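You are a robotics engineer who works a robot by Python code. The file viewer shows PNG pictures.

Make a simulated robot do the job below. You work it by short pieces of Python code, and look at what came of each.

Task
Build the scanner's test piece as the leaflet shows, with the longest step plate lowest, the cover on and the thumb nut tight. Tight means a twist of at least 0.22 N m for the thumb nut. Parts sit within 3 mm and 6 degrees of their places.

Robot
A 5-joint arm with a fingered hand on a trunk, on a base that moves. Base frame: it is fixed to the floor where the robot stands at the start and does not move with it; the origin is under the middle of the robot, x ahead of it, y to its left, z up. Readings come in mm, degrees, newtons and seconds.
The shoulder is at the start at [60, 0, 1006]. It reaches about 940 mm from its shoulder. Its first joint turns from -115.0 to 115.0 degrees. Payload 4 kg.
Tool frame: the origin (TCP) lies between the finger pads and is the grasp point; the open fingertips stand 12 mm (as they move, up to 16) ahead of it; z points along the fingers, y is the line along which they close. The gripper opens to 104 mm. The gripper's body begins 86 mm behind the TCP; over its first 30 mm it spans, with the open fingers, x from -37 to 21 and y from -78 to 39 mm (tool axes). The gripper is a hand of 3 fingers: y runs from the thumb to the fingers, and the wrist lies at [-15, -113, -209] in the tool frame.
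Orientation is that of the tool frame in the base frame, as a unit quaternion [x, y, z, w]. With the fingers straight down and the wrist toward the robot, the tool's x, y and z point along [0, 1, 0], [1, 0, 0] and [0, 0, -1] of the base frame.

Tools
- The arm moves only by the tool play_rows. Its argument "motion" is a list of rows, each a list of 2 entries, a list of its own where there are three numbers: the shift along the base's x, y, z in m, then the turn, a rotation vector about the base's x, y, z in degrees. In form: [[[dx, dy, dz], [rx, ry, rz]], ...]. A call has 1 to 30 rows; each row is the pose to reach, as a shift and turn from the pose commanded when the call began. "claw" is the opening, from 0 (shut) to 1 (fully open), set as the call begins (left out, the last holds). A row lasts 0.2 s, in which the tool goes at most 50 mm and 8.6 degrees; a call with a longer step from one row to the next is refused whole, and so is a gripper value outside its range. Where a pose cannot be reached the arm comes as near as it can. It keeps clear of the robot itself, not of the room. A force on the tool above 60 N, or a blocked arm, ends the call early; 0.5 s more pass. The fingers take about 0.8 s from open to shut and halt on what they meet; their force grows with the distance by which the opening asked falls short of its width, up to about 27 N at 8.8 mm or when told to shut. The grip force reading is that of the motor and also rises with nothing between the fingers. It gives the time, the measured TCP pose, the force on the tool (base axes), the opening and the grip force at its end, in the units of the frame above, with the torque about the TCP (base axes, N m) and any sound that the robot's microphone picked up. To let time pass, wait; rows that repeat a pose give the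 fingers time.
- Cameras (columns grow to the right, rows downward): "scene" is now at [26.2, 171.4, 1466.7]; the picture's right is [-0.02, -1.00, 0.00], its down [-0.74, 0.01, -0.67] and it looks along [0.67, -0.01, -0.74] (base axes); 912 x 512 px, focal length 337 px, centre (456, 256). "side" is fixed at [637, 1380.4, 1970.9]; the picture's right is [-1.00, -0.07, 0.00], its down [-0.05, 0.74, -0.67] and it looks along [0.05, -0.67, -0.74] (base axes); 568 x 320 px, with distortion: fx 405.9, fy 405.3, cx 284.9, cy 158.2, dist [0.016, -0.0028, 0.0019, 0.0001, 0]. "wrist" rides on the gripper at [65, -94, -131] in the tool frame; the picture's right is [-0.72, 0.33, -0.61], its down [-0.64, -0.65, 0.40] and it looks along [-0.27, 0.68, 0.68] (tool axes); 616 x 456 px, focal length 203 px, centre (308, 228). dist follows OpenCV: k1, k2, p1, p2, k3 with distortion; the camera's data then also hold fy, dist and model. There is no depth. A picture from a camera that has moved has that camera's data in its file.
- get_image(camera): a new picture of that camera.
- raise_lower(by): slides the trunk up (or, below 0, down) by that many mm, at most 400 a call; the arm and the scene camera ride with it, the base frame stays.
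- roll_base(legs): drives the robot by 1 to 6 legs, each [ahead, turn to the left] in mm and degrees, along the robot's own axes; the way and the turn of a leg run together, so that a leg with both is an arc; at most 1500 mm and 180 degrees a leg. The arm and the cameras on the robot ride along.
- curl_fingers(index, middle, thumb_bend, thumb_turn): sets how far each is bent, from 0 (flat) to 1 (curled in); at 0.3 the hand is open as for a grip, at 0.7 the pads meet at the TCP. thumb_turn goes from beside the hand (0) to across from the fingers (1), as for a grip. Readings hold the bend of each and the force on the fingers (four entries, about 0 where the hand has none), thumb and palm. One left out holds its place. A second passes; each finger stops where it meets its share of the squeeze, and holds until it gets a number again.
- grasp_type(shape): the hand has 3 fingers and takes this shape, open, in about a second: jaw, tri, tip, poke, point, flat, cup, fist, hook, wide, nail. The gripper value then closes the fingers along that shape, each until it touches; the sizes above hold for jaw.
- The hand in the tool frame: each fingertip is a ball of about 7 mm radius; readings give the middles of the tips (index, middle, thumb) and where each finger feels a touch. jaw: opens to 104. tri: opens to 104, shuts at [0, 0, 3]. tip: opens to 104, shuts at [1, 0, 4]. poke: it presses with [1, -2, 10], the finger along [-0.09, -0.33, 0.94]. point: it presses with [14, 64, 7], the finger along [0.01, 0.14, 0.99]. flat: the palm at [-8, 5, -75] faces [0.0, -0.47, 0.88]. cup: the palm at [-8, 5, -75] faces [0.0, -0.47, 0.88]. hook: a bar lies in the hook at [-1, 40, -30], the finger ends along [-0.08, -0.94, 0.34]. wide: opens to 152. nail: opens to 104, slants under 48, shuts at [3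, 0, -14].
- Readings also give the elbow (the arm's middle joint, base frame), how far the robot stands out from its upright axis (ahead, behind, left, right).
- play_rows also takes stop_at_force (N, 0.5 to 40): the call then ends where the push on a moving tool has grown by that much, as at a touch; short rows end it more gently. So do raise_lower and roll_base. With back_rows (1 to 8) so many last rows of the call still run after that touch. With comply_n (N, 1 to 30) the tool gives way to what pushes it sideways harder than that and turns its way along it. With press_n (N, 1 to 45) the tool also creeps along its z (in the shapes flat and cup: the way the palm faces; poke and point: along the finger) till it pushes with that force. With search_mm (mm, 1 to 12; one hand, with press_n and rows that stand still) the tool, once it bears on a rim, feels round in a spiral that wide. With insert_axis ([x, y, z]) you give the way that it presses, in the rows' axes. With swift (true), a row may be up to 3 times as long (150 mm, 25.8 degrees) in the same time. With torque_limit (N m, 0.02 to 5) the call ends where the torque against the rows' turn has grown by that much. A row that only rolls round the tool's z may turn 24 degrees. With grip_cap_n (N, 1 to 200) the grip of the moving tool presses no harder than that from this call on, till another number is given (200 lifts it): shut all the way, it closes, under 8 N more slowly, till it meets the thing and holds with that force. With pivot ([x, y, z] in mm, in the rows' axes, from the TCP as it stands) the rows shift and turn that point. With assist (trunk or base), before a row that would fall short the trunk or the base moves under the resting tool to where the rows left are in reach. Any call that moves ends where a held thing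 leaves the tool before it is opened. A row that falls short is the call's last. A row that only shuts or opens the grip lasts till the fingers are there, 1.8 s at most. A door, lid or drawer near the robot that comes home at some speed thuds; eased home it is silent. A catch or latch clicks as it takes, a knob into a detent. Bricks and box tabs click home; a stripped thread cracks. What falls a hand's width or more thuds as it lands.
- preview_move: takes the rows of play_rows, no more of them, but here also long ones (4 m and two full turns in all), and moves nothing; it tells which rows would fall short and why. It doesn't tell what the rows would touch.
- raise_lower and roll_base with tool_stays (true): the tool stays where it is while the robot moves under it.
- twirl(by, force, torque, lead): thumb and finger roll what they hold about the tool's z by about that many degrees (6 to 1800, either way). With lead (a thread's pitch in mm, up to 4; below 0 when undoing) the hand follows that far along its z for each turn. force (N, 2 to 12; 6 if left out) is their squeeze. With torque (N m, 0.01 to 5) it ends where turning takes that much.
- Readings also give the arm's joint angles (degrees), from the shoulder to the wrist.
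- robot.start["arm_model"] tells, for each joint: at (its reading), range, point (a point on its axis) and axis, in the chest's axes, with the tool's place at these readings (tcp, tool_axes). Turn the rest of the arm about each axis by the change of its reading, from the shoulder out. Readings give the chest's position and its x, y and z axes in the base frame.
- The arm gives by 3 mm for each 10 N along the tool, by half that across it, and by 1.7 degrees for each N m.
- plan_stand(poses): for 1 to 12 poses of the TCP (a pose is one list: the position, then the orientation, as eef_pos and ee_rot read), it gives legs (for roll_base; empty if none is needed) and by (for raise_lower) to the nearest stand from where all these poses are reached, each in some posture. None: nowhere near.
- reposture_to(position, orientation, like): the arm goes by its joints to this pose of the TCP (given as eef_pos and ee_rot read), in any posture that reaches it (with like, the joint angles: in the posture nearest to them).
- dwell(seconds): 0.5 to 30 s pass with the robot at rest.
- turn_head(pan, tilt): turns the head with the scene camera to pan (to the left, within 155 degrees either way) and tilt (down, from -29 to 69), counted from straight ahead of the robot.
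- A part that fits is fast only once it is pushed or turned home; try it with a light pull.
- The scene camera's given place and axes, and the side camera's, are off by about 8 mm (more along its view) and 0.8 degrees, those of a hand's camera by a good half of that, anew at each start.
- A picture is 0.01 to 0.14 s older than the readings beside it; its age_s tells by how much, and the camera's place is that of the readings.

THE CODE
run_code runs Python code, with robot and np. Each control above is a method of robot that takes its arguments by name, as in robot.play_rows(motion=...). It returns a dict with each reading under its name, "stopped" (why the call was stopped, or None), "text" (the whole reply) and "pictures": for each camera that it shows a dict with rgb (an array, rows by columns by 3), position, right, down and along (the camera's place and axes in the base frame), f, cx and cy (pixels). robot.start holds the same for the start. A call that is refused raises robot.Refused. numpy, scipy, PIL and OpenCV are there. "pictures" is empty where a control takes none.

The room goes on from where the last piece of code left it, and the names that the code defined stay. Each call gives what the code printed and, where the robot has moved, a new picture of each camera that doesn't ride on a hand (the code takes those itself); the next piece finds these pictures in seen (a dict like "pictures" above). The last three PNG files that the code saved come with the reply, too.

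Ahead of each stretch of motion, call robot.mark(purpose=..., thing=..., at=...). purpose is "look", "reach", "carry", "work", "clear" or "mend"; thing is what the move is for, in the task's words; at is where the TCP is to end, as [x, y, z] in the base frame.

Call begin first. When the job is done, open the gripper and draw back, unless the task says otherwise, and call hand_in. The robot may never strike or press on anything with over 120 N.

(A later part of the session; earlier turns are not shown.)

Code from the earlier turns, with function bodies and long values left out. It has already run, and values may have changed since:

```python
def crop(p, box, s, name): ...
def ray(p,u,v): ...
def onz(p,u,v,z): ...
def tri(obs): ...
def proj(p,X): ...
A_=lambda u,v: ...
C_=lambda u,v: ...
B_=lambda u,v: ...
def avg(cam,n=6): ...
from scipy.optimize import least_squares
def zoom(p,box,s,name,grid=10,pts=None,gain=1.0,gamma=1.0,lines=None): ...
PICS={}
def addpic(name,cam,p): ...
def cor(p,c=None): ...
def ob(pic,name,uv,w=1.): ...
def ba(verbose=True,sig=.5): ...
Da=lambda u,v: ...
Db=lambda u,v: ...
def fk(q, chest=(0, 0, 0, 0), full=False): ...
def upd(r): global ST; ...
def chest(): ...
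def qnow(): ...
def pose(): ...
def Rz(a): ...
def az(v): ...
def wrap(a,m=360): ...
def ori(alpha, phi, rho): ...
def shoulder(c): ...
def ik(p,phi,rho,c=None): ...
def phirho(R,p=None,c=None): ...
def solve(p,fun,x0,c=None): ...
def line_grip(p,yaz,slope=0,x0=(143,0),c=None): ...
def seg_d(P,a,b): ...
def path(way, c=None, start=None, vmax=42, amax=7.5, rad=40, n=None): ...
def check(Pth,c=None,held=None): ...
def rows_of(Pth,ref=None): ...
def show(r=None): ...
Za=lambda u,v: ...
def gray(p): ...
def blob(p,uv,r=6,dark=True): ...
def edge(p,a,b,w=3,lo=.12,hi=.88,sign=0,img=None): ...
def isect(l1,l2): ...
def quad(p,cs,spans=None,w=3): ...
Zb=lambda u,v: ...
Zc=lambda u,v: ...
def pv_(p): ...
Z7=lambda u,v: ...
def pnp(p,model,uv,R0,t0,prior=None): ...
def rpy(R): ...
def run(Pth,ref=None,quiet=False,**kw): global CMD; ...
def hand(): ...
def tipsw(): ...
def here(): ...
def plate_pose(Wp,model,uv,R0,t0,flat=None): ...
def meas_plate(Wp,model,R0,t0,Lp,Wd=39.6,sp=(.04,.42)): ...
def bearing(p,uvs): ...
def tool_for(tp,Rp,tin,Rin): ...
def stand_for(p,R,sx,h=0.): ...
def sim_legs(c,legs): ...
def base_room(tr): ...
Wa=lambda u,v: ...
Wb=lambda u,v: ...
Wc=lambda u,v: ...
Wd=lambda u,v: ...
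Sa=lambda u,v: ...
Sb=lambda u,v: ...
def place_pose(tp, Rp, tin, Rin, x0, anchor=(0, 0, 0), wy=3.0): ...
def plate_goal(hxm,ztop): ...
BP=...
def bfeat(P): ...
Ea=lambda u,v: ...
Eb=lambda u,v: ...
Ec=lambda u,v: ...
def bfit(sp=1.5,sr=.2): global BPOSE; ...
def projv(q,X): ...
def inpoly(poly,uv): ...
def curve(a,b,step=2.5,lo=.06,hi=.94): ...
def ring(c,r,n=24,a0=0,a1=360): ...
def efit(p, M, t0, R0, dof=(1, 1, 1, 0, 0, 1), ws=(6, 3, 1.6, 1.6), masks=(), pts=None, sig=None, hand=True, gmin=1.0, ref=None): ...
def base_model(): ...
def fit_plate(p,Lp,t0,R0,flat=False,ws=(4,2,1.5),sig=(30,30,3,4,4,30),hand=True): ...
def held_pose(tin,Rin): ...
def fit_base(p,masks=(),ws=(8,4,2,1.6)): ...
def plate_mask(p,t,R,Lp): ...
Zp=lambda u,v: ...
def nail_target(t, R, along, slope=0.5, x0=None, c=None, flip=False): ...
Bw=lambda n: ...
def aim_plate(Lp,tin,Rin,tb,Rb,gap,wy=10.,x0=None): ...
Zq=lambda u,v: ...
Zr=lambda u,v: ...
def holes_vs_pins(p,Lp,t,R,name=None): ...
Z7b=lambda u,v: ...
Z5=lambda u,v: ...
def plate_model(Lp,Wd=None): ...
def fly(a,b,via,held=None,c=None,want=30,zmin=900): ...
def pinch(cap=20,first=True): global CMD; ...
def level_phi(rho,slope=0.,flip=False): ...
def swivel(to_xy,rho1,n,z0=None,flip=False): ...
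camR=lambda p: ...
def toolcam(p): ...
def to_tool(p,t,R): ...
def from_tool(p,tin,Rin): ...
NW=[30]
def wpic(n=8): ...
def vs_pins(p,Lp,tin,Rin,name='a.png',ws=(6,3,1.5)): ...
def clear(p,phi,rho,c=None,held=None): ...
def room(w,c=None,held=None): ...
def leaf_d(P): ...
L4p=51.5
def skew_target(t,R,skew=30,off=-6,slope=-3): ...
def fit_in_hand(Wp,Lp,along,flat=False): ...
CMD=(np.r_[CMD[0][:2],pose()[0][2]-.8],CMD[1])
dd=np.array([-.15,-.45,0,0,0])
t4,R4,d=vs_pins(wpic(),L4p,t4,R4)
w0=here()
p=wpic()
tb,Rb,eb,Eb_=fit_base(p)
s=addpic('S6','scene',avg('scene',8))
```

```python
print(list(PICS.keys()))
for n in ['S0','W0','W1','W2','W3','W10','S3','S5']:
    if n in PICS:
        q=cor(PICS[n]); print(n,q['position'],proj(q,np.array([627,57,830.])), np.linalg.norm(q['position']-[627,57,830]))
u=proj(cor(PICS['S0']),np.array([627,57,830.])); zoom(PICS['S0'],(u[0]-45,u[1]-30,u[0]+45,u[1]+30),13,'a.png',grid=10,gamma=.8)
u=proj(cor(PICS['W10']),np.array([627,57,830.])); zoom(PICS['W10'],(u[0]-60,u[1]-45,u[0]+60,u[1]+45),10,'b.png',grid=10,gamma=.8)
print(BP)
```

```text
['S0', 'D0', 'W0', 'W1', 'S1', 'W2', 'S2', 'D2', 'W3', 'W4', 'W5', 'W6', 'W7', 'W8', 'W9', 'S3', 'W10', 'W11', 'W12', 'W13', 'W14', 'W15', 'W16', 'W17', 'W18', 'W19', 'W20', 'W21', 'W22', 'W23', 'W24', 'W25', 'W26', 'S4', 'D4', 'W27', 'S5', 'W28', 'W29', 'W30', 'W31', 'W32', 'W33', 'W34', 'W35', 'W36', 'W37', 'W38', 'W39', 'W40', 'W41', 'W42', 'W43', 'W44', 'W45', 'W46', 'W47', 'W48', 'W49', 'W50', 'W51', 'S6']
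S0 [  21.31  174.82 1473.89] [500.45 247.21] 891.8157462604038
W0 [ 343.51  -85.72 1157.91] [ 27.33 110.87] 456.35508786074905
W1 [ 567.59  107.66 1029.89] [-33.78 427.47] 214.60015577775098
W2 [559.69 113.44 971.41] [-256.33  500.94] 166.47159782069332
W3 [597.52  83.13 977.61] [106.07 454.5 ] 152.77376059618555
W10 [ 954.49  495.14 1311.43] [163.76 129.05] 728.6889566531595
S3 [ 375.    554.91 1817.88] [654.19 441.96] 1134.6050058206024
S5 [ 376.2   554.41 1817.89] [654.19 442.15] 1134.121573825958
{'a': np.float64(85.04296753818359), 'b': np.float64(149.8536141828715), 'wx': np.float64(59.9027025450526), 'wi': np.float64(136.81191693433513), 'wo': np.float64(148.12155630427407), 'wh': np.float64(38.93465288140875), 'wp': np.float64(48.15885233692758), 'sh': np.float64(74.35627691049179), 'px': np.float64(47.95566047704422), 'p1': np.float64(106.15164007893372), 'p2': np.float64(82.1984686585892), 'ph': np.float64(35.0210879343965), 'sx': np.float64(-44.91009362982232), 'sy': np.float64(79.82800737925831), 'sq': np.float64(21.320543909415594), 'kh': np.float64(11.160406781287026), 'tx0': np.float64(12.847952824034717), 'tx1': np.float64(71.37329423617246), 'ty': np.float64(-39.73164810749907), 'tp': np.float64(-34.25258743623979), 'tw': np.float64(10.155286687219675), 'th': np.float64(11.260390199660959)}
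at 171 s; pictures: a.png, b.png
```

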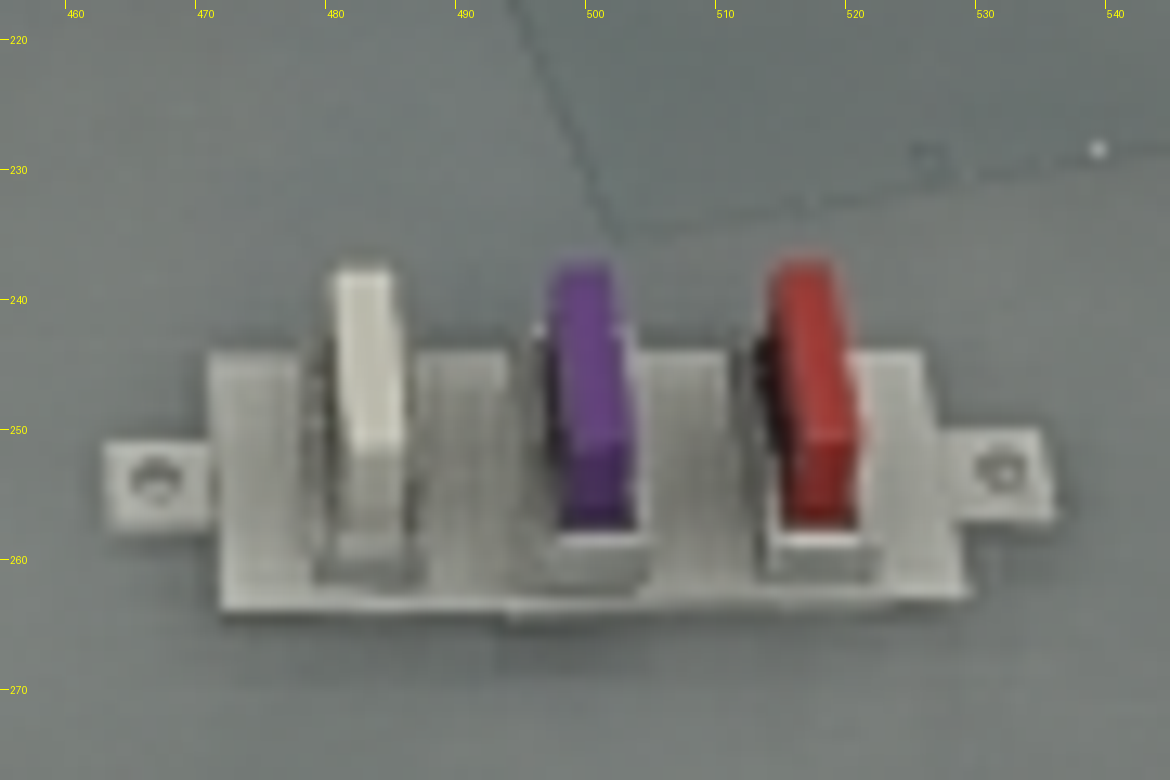

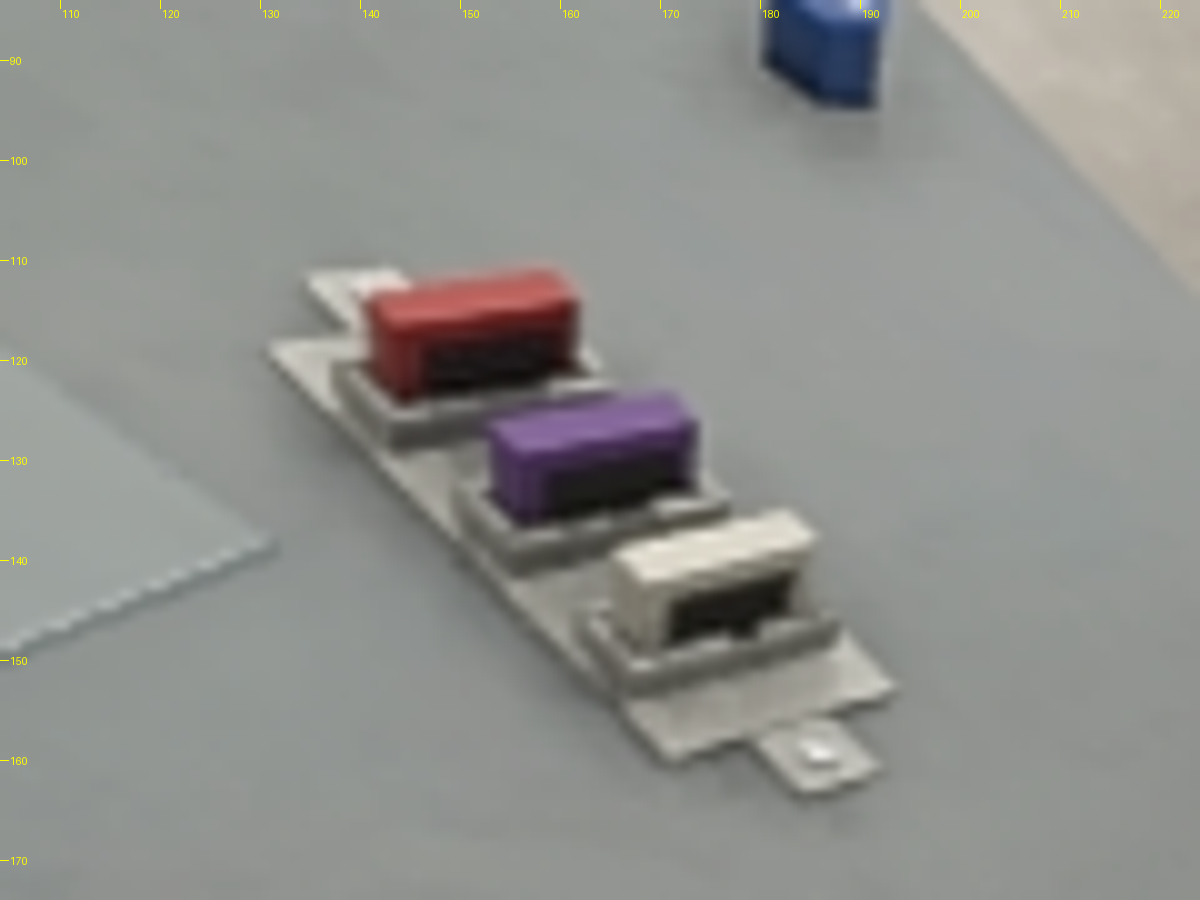

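```python
for n in PICS:
    q=cor(PICS[n]); P=np.array([627,57,830.]); u=proj(q,P); H,W_=q['rgb'].shape[:2]
    if 0<u[0]<W_ and 0<u[1]<H and (P-q['position'])@q['along']>0: print(n,u,round(np.linalg.norm(q['position']-P)))
zoom(PICS['W3'],(0,300,260,456),5,'a.png',grid=20,gamma=.8)
zoom(PICS['W1'],(0,0,616,456),2,'b.png',grid=50,gamma=.8)
```

```text
S0 [500.45 247.21] 892
D0 [307.94 108.6 ] 1744
W0 [ 27.33 110.87] 456
S1 [500.49 247.19] 892
S2 [500.48 247.22] 892
D2 [307.94 108.6 ] 1744
W3 [106.07 454.5 ] 153
W6 [ 44.59 419.08] 138
W7 [ 44.27 418.92] 137
W9 [ 44.55 395.81] 142
S3 [654.19 441.96] 1135
W10 [163.76 129.05] 729
S4 [654.13 442.17] 1134
D4 [307.94 108.6 ] 1744
S5 [654.19 442.15] 1134
W35 [365.52 123.15] 630
W36 [381.36 106.21] 611
W37 [382.59 106.11] 610
W38 [354.96  46.56] 654
S6 [654.2  442.12] 1134
at 171 s; pictures: a.png, b.png
```

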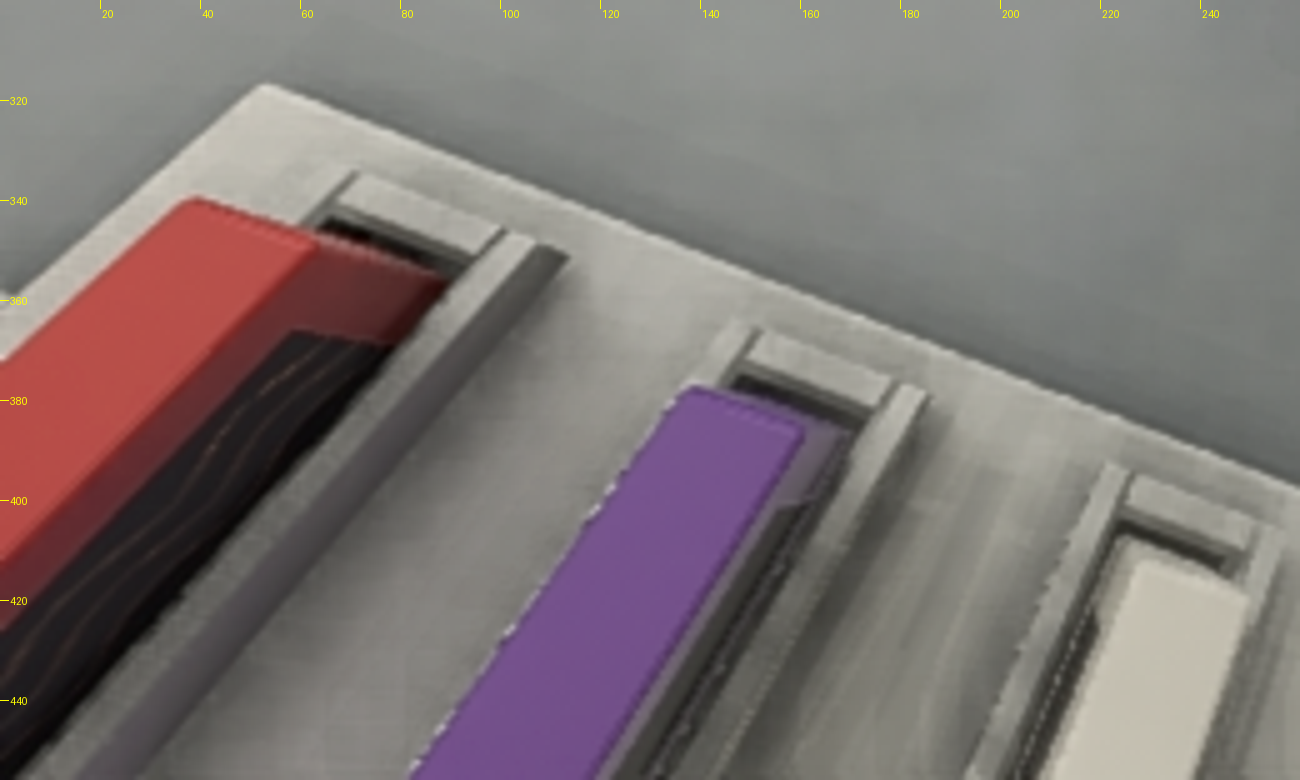

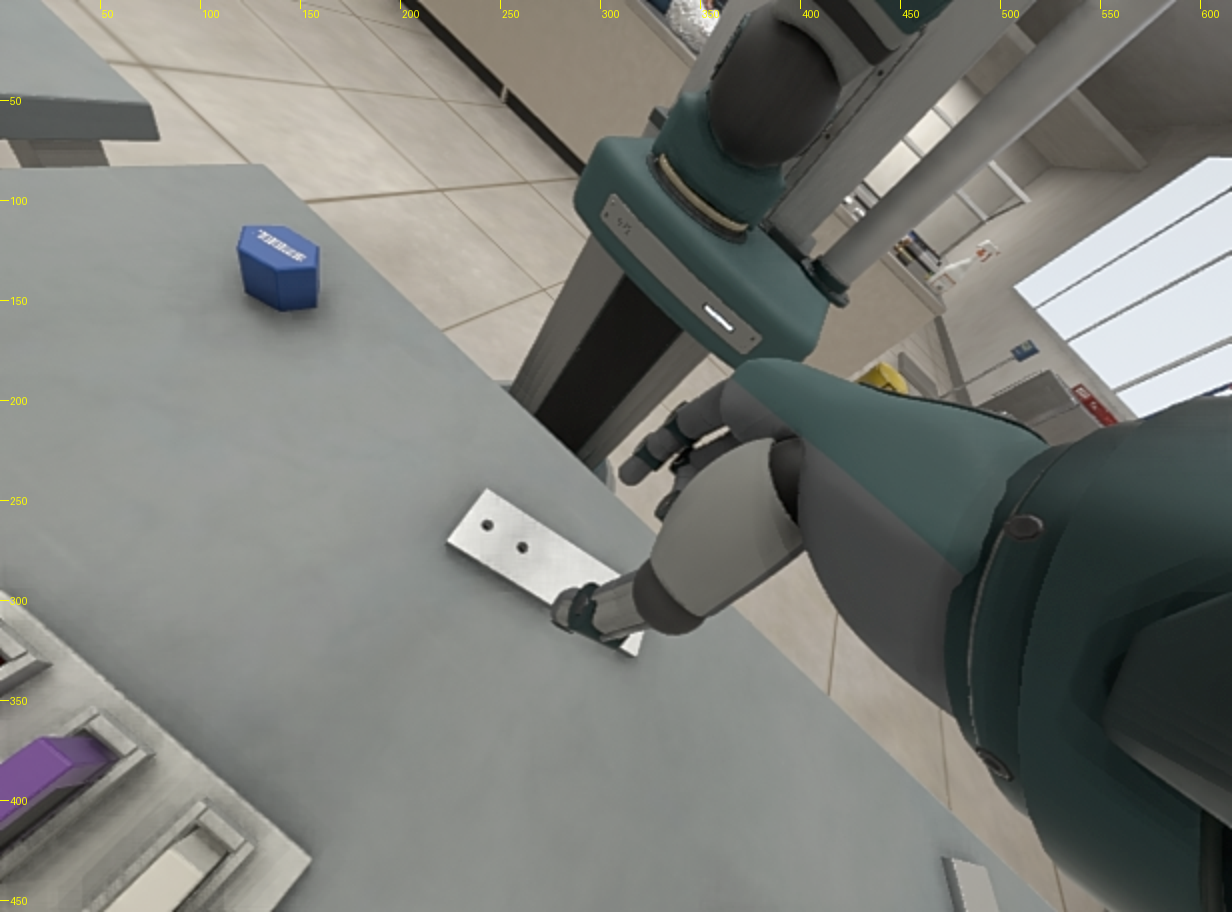

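```python
def boxtop(L,W,step=3): 
    c=[(L/2,W/2,0),(L/2,-W/2,0),(-L/2,-W/2,0),(-L/2,W/2,0)]; return np.vstack([curve(c[i],c[(i+1)%4],step,.12,.88) for i in range(4)])
def boxlines(t,R,L,W,H):
    c=np.array([(L/2,W/2,0),(L/2,-W/2,0),(-L/2,-W/2,0),(-L/2,W/2,0)]); T=c@R.T+t; B=(c-[0,0,H])@R.T+t
    return [np.vstack([T,T[:1]])]+[np.array([T[i],B[i]]) for i in range(4)]
obs={'W3':{('red',-1,-1):(38.5,338.7),('red',-1,1):(64,348.3),('pur',-1,-1):(137.6,376.5),('pur',-1,1):(161.3,385.5),('whi',-1,-1):(226.8,411),('whi',-1,1):(249.5,419.3)},
 'S0':{('whi',1,1):(480.6,237.6),('whi',1,-1):(485.1,237.6),('whi',-1,1):(481.7,251.4),('whi',-1,-1):(486.2,251.4),('pur',1,1):(497.3,237.2),('pur',1,-1):(502,237.2),('pur',-1,1):(499,251),('pur',-1,-1):(503.9,251),('red',1,1):(514.1,236.9),('red',1,-1):(518.9,236.9),('red',-1,1):(516.8,250.8),('red',-1,-1):(521.5,250.8)},
 'W10':{('red',1,-1):(140.3,113.3),('red',-1,-1):(159.3,110.8),('red',-1,1):(162,113.8),('red',1,1):(143.3,117),('pur',1,-1):(152.2,126),('pur',-1,-1):(171,122.8),('pur',-1,1):(174,126),('pur',1,1):(155.3,129.6),('whi',1,-1):(164.5,139),('whi',-1,-1):(183,134.8),('whi',-1,1):(186,138.2),('whi',1,1):(167.8,142.5)},
 'S6':{('red',1,1):(668,431.2),('red',1,-1):(672.2,431),('red',-1,1):(675.6,453.2),('red',-1,-1):(679.9,453)}}
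def tp(x,k): 
    i={'red':-1,'pur':0,'whi':1}[k[0]]; return x[:3]+Rz(x[3])@[k[1]*x[4]/2,i*x[6]+k[2]*x[5]/2,0]
def f(x):
    r=[]
    for j,n in enumerate(obs):
        q=cor(PICS[n]); 
        r+=[proj(q,tp(x,k)+x[7+3*j:10+3*j])-u for k,u in obs[n].items()]; r.append(x[7+3*j:10+3*j]*.3)
    return np.concatenate(r)
s=least_squares(f,np.r_[627,57,840,0,50,12,45,np.zeros(12)]); print(s.x[:7],s.x[7:],np.abs(s.fun).max())
RK=s.x[:7].copy()
for n,nm,bx,sc in [('W9','a.png',(0,280,220,456),5),('W3','b.png',(0,300,260,456),5)]:
    q=cor(PICS[n]); zoom(PICS[n],bx,sc,nm,grid=20,gamma=.8,lines=[projv(q,l) for i in(-1,0,1) for l in boxlines(RK[:3]+Rz(RK[3])@[0,i*RK[6],0],Rz(RK[3]),RK[4],RK[5],24)])
q=cor(PICS['W51']); F=bfeat(BP); L=[]
for i in range(3): L+=[projv(q,l) for l in boxlines(tb+Rb@[42.1,BP['ty']+i*BP['tp'],11.26],Rb,58.5,20.3,11.26)]
zoom(PICS['W51'],(330,305,420,400),11,'c.png',grid=10,gamma=.5,lines=L)
```

```text
[627.51  57.19 840.93  -0.51  50.53  11.45  44.79] [-0.68 -0.16  0.1   0.38  0.37  0.2   0.37  0.21 -0.6  -0.07 -0.42  0.31] 0.6516282455992837
at 171 s; pictures: a.png, b.png, c.png
```

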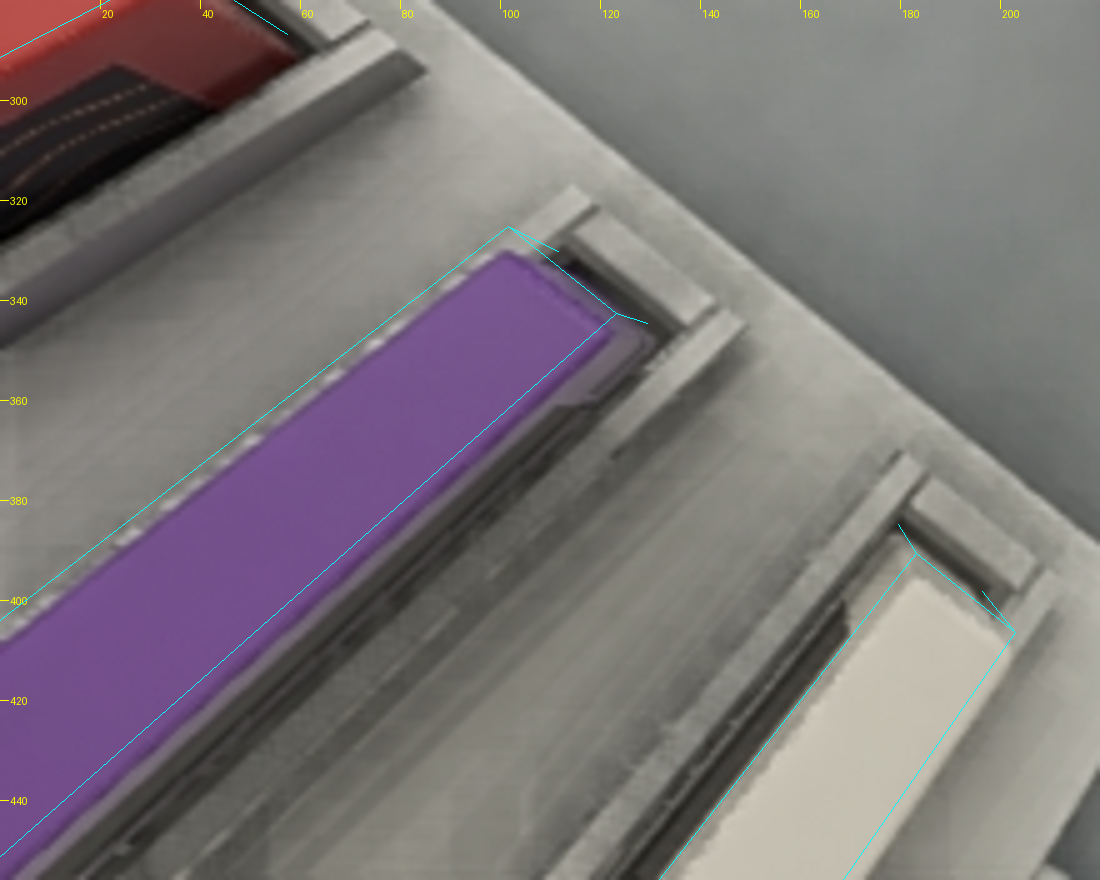

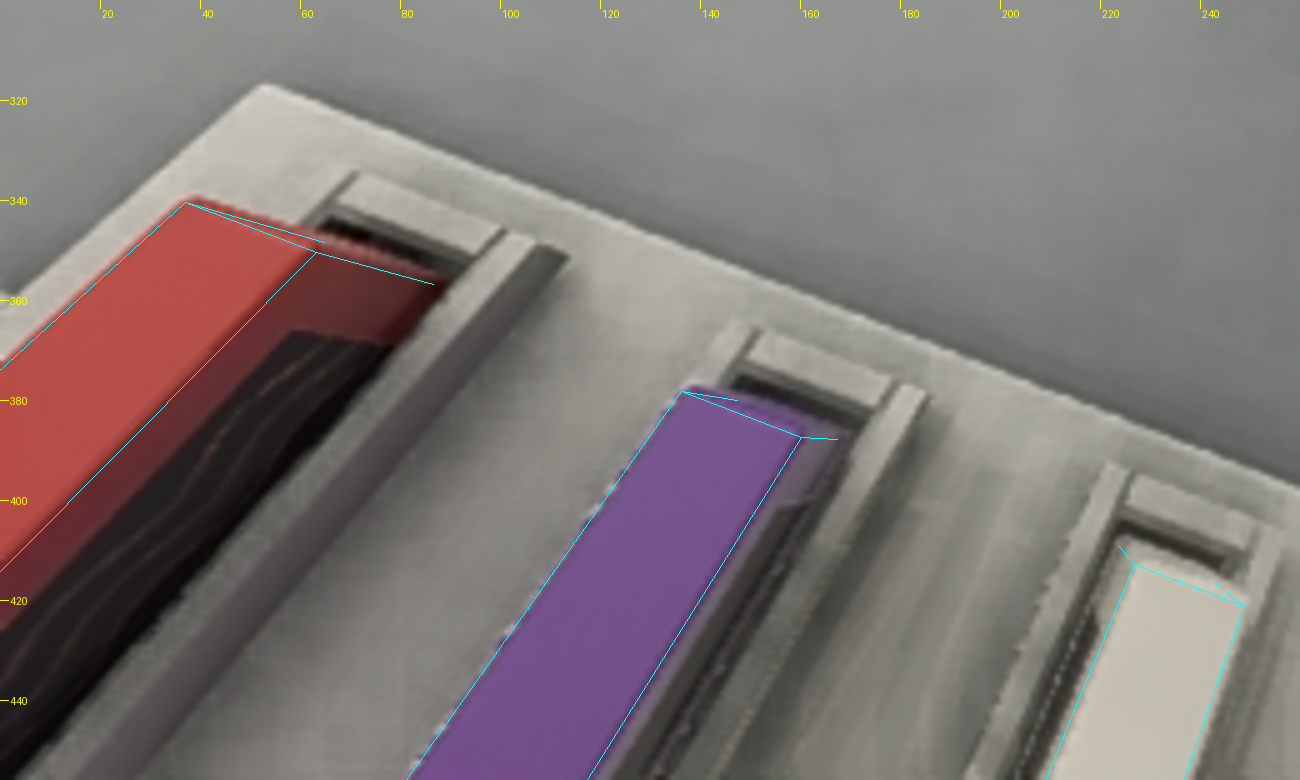

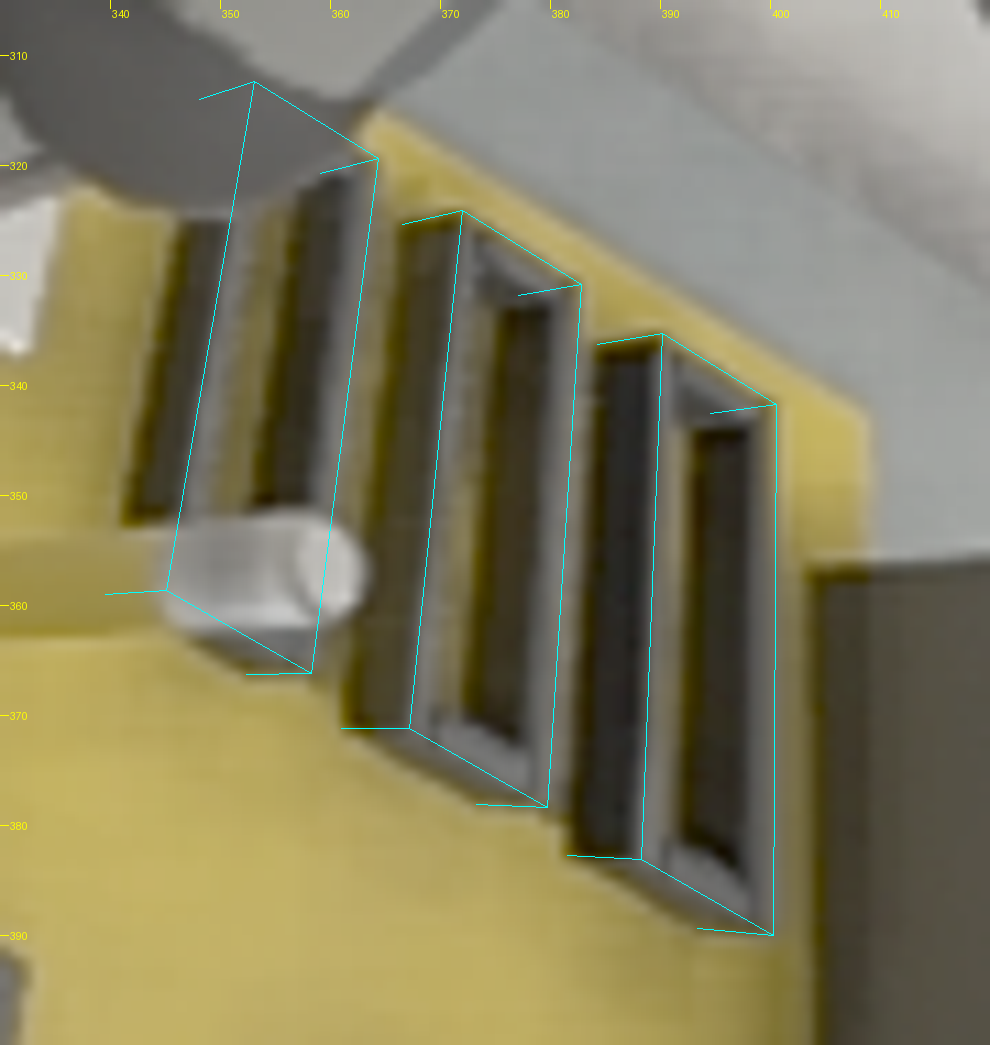

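```python
RR=Rz(-0.45)
TILE={n:np.array([627.5,57.2,841])+RR@[0,45*i,0] for n,i in (('red',-1),('purple',0),('white',1))}
SLOT={n:np.array([42.1,-39.8-34.2*i,0]) for n,i in (('red',0),('white',1),('purple',2))}
TB0=np.array([926.0,433.3,814.0])
def grip_pose(g,yaz,c=None,off=(1,0,3),slope=0,x0=(143,0)):
    p=np.array(g,float)
    for _ in range(3):
        x=line_grip(p,yaz,slope,x0,c); R=ik(p,*x,c)[1]; p=np.array(g)-R@np.array(off,float)
    return np.r_[p,x]
def carry_with(w,c0,c1):
    p=np.array(c1[:3])+Rz(c1[3]-c0[3])@(np.array(w[:3])-np.array(c0[:3])); return np.r_[p,w[3:]]
def drive_check(w,c0,legs,held=None):
    tr=sim_legs(c0,legs); out=[]
    for x,y,h in tr[::2]:
        c=(x,y,c0[2],h); ww=carry_with(w,c0,c); out.append((*clear(ww[:3],ww[3],ww[4],c,held)[:2],ww[:3].round()))
    print('drive ends',tr[-1],'base room',base_room(tr),'hand room',min(out,key=lambda o:o[0]),'hand ends',out[-1][2]); return (*tr[-1][:2],c0[2],tr[-1][2])
c0=chest(); print(c0)
Q=(250,312,c0[2],52.)
for n in SLOT:
    w=grip_pose(TB0+RR@SLOT[n]+[0,0,23],-.45,Q); al=ik(w[:3],*w[3:],Q)[2]; print(n,w,al,clear(w[:3],*w[3:],Q),ik(w[:3],*w[3:],Q)[0])
    def cs(s): return (Q[0]-s*np.cos(np.radians(52)),Q[1]-s*np.sin(np.radians(52)),c0[2],52.)
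    s=least_squares(lambda s:[grip_pose(TILE[n]-[0,0,13],-.45,cs(s[0]))[4]-w[4]],[400.],diff_step=1e-3).x[0]; c=cs(s); wp=grip_pose(TILE[n]-[0,0,13],-.45,c)
    print('   pick',s,np.round(c),wp,clear(wp[:3],*wp[3:],c),ik(wp[:3],*wp[3:],c)[0])
    drive_check(wp+[0,0,130,0,0],c,[[s,0]])
    if n=='red': Pr,wpr=c,wp
def legs_to(c,tgt,x0,wh=8.):
    f=lambda v:np.r_[(sim_legs(c,v.reshape(-1,2))[-1]-[tgt[0],tgt[1],tgt[3]])*[1,1,wh],(v-np.ravel(x0))*.02]
    return least_squares(f,np.ravel(x0).astype(float)).x.reshape(-1,2)
lg=legs_to(c0,Pr,[[-135,50],[-480,-2]]); print(lg)
wt=carry_with(wpr+[0,0,150,0,0],Pr,c0); print(wt); drive_check(wt,c0,lg)
Pth=path([here()+[0,-60,60,0,-8],np.r_[975,230,985,143,5],wt],start=here(),rad=150); check(Pth)
```

```text
(365.9, 377.8, 1349.1, np.float64(3.583482720865016))
red [967.78 392.1  839.98 142.98   2.28] 1.373350631119671 (30, 'fing_wall', True) [50.63 87.95 58.54 -3.51  2.28]
   pick 482.12384807868085 [ -47.  -68. 1349.   52.] [627.14  11.13 830.98 142.98   2.28] (68, 'palm_tab', True) [ 50.63  84.18  71.11 -12.31   2.28]
drive ends [250. 312.  52.] base room [ 47.21 147.66] hand room (12, 'cam', array([795., 226., 961.])) hand ends [914. 378. 961.]
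white [967.51 358.01 840.01 143.    -1.09] -1.321902238076655 (31, 'fing_wall', True) [53.32 87.81 58.74 -3.56 -1.09]
   pick 329.84940938011425 [  47.   52. 1349.   52.] [627.85 101.23 831.01 143.    -1.09] (68, 'palm_tab', True) [ 53.32  77.65  93.57 -28.23  -1.09]
drive ends [250. 312.  52.] base room [ 47.21 147.66] hand room (5, 'cam', array([784., 301., 961.])) hand ends [824. 352. 961.]
purple [967.24 323.91 840.04 142.92  -4.46] -4.011715266912839 (31, 'fing_wall', True) [56.01 87.9  58.43 -3.41 -4.46]
   pick 350.5823887888854 [  34.   36. 1349.   52.] [627.49  56.34 831.04 142.92  -4.46] (68, 'palm_tab', True) [ 56.01  78.22  90.81 -26.12  -4.46]
drive ends [250. 312.  52.] base room [ 47.21 147.67] hand room (3, 'cam', array([779., 250., 961.])) hand ends [836. 323. 961.]
[[-137.9    49.18]
 [-483.03   -0.76]]
[872.34 -73.85 980.98 142.98   2.28]
drive ends [-46.82 -67.92  52.  ] base room [ 47.56 148.26] hand room (29, 'cam', array([794., 233., 981.])) hand ends [637.  24. 981.]
rows 17 all reachable True least room (29, 'fing_wall') at [969.96 365.77 976.1  142.63   7.44] end q [50.63 61.27 89.06 -7.35  2.28]
at 171 s; pictures: none, as the robot has not moved
```

```python
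Q=(250,300,c0[2],52.)
def cs(s,Q=None):
    Q=globals()['Q'] if Q is None else Q
    return (Q[0]-s*np.cos(np.radians(Q[3])),Q[1]-s*np.sin(np.radians(Q[3])),Q[2],Q[3])
def pick_stand(n,Q):
    w=grip_pose(TB0+RR@SLOT[n]+[0,0,23],-.45,Q)
    s=least_squares(lambda s:[grip_pose(TILE[n]-[0,0,13],-.45,cs(s[0],Q))[4]-w[4]],[400.],diff_step=1e-3).x[0]; c=cs(s,Q); return s,c,grip_pose(TILE[n]-[0,0,13],-.45,c)
s,Pr,wpr=pick_stand('red',Q); lg=legs_to(c0,Pr,[[-138,49],[-485,-1]]); print(lg,wpr)
wt=carry_with(wpr+[15,0,175,0,0],Pr,c0); drive_check(wt,c0,lg)
Pth=path([here()+[-2,-60,62,0,-6],np.r_[965,220,1000,143,5],wt],start=here(),rad=150,vmax=45); ok,rm=check(Pth); assert ok and rm>20
robot.mark(purpose='reach',thing='red tile',at=[float(v) for v in wpr[:3]])
run(Pth)
def drive(legs,**kw):
    global CMD
    w=here(); c=chest(); r=upd(robot.roll_base(legs=[[float(a),float(b)] for a,b in legs],**kw)); c1=chest(); CMD=None; show(); print('  chest',np.round(c1,1),'expected hand',carry_with(w,c,c1),'is',here()); return r
drive(lg)
```

```text
[[-140.92   50.75]
 [-488.48   -2.33]] [627.14  11.09 830.96 142.95   3.47]
drive ends [-46.24 -79.17  52.  ] base room [ 45.69 142.19] hand room (32, 'fing_wall', array([ 969.,  242., 1006.])) hand ends [ 652.   25. 1006.]
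rows 16 all reachable True least room (32, 'fing_wall') at [966.04 505.54 924.36 142.37  15.71] end q [49.73 59.43 87.05 -3.53  3.47]
t 175.1 p [ 889.1  -75.8 1005.8] yaz -48.9 slopes x 2.1 y 0.0 q [49.7 59.3 87.5 -3.9  3.3] F [-0.3, -1.0, 0.3] w 49.9 g 0.1 stop None 
  off command [-1.2   1.39 -0.16] [-0.05 -0.01  0.02]
t 180.5 p [ 634.8    2.7 1007.4] yaz -0.3 slopes x 2.0 y -0.1 q [49.8 59.2 87.6 -4.   3.2] F [-0.1, 0.2, 0.2] w 49.9 g 0.1 stop None 
  chest [ -52.4  -86.  1348.8   52. ] expected hand [ 635.67    4.51 1005.66  142.95    3.47] is [ 634.8     2.7  1007.4   143.04    3.19]
at 181 s; pictures: scene, side
```

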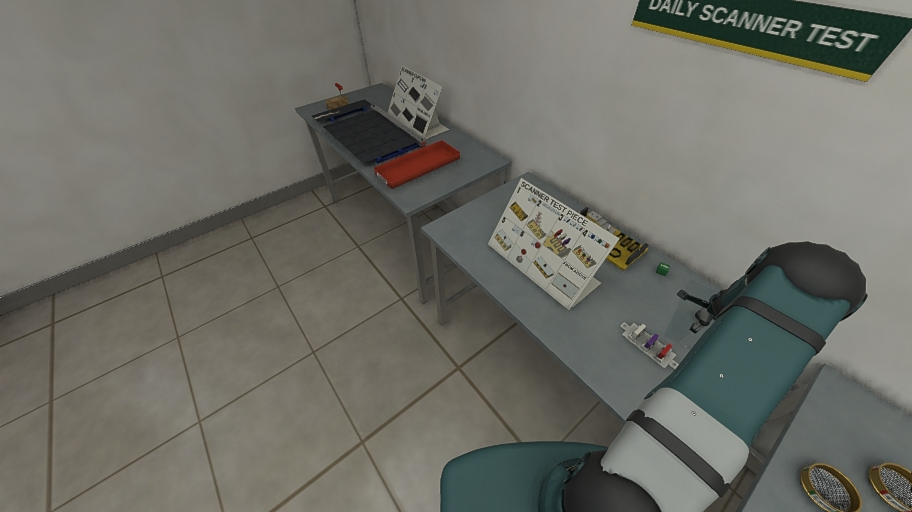

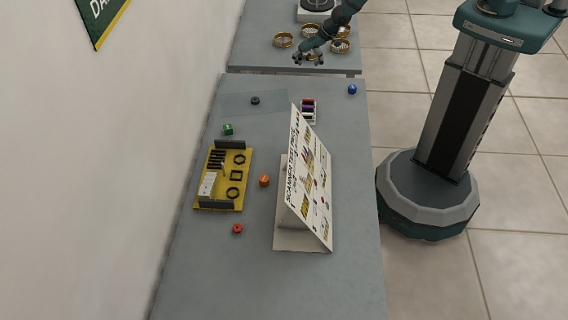

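```python
upd(robot.grasp_type(shape='tip')); CMD=None
wp=grip_pose(TILE['red']-[0,0,13],-.45); print(wp)
run(path([wp+[0,0,34,0,0]],start=here(),vmax=45),claw=70/104); hand(); print(tipsw())
p=wpic(); q=cor(p)
zoom(p,(130,170,480,456),3.5,'a.png',grid=20,gamma=.8,lines=[projv(q,l) for n in TILE for l in boxlines(TILE[n],RR,50,12,24)])
```

```text
[627.14  11.07 830.95 142.93   4.21]
t 183.2 p [625.7  10.3 864.6] yaz -0.6 slopes x 2.5 y 0.1 q [ 49.3  79.   75.8 -11.9   4.2] F [0.8, 0.2, -0.1] w 69.0 g 0.1 stop None 
  off command [-1.44 -0.77 -0.35] [-0.03 -0.07 -0.19]
  shape tip bend [0.43, 0.93, 0.44, 1.0] ff [0.1, 0.0, 0.1, 0.0, 0.0, 0.0] tips [[-0.4, 42.6, 4.2], [-8.7, -4.4, -47.2], [-0.1, -43.6, 2.4]] []
[[668.3    9.6  860.44]
 [621.12  -0.41 911.37]
 [582.11  10.8  862.15]]
at 183 s; pictures: scene, side, a.png
```

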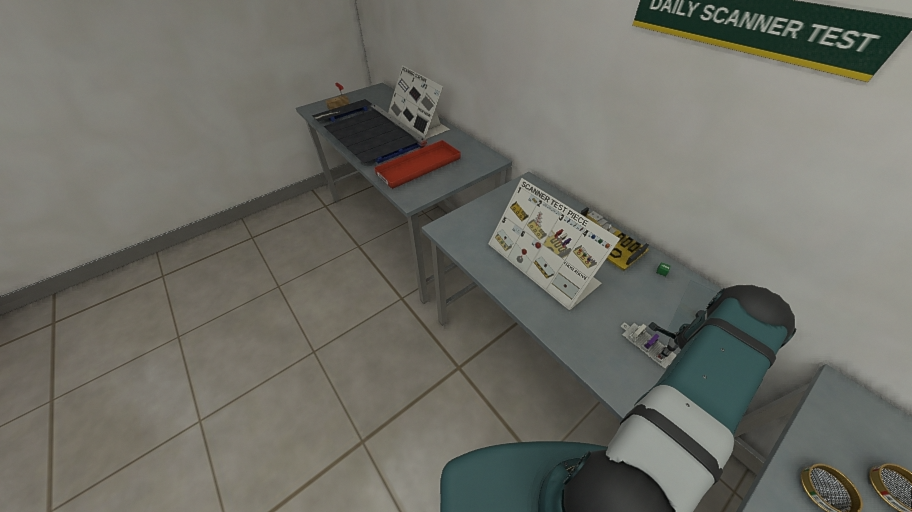

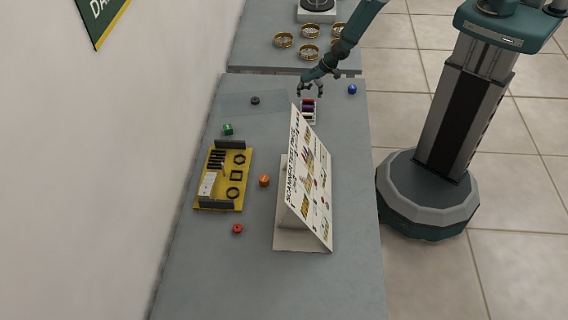

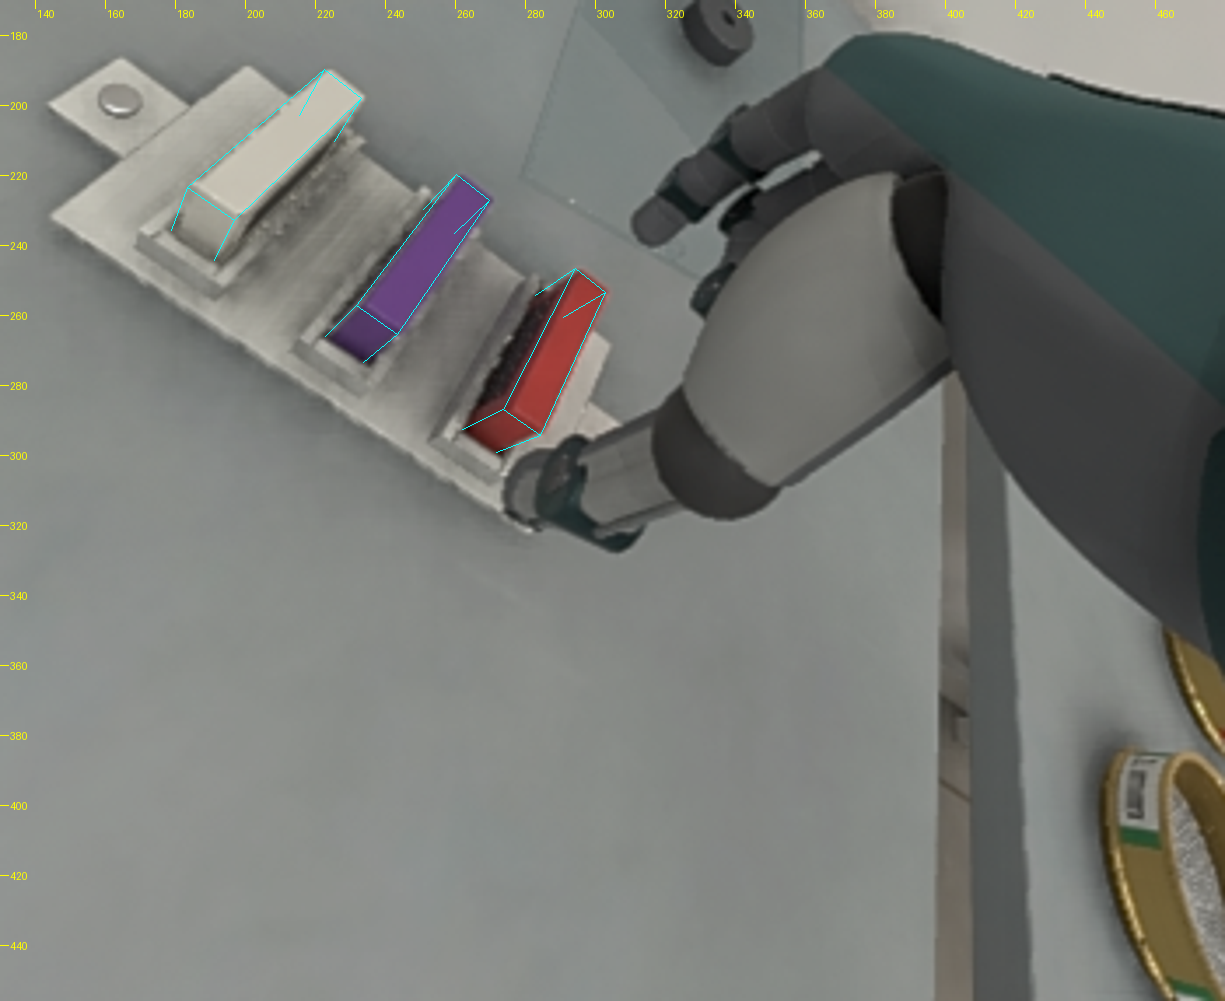

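```python
TL,TW,TH=50.,12.,36.
def fit_rack(p,names):
    M=np.vstack([boxtop(TL,TW)+np.r_[RR.T@(TILE[n]-TILE['purple']),0,0,0] for n in names]); return efit(p,M,TILE['purple'],RR,ws=(3,1.6,1.2),sig=(3,3,1.5,1,1,1))
def tile_goal(p,n,names,depth=13):
    t,R,e,E=fit_rack(p,names); g=t+R@(RR.T@(TILE[n]-TILE['purple']))-[0,0,depth]; pt,Rt=toolcam(p); w=here()
    wp=grip_pose(g,-.45-(az(Rt[:,1])-az(ik(w[:3],*w[3:])[1][:,1]))*.5,off=(.3,-.4,3)); wp[:3]+=w[:3]-pt; print('rack',t,az(R[:,0]),e,'goal',wp); return wp
wp=tile_goal(p,'red',list(TILE))
run(path([wp+[0,0,18,0,0],wp],start=here(),vmax=18,rad=8),claw=64/104)
r=run([wp]*4,claw=0,grip_cap_n=14); hand(); print(tipsw())
p=wpic(); q=cor(p)
zoom(p,(200,190,380,330),7,'a.png',grid=20,gamma=.8,lines=[projv(q,l) for n in TILE for l in boxlines(TILE[n],RR,50,12,24)])
```

```text
rack [628.78  56.38 841.02] -0.4540619165590126 (0.19, 117) goal [631.91  12.21 829.88 142.93   4.06]
t 184.3 p [630.8  10.9 827.8] yaz -0.3 slopes x 2.3 y -0.0 q [ 49.2  85.5  68.2 -10.8   3.9] F [-0.8, -0.3, 0.3] w 63.2 g 0.1 stop None 
  off command [-1.11 -1.31 -2.08] [-0.17  0.01 -0.09]
t 186.6 p [630.8  10.8 827.9] yaz -0.3 slopes x 2.3 y -0.0 q [ 49.2  85.5  68.2 -10.9   3.9] F [0.2, 0.1, -0.6] w 44.7 g 13.7 stop None 
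  off command [-1.11 -1.41 -1.98] [-0.17  0.01 -0.08]
  shape tip bend [0.54, 1.0, 0.53, 1.0] ff [12.7, 0.0, 0.1, 0.0, 12.6, 0.1] tips [[-0.3, 27.1, 3.7], [-8.5, -2.8, -57.8], [-0.6, -32.3, 3.4]] ['touch: [[0.5, 23.4, 4.6], -, [-0.8, -26.9, 3.1]]']
[[657.9   10.49 824.19]
 [627.95   0.03 885.32]
 [598.5   10.52 824.48]]
at 187 s; pictures: scene, side, a.png
```

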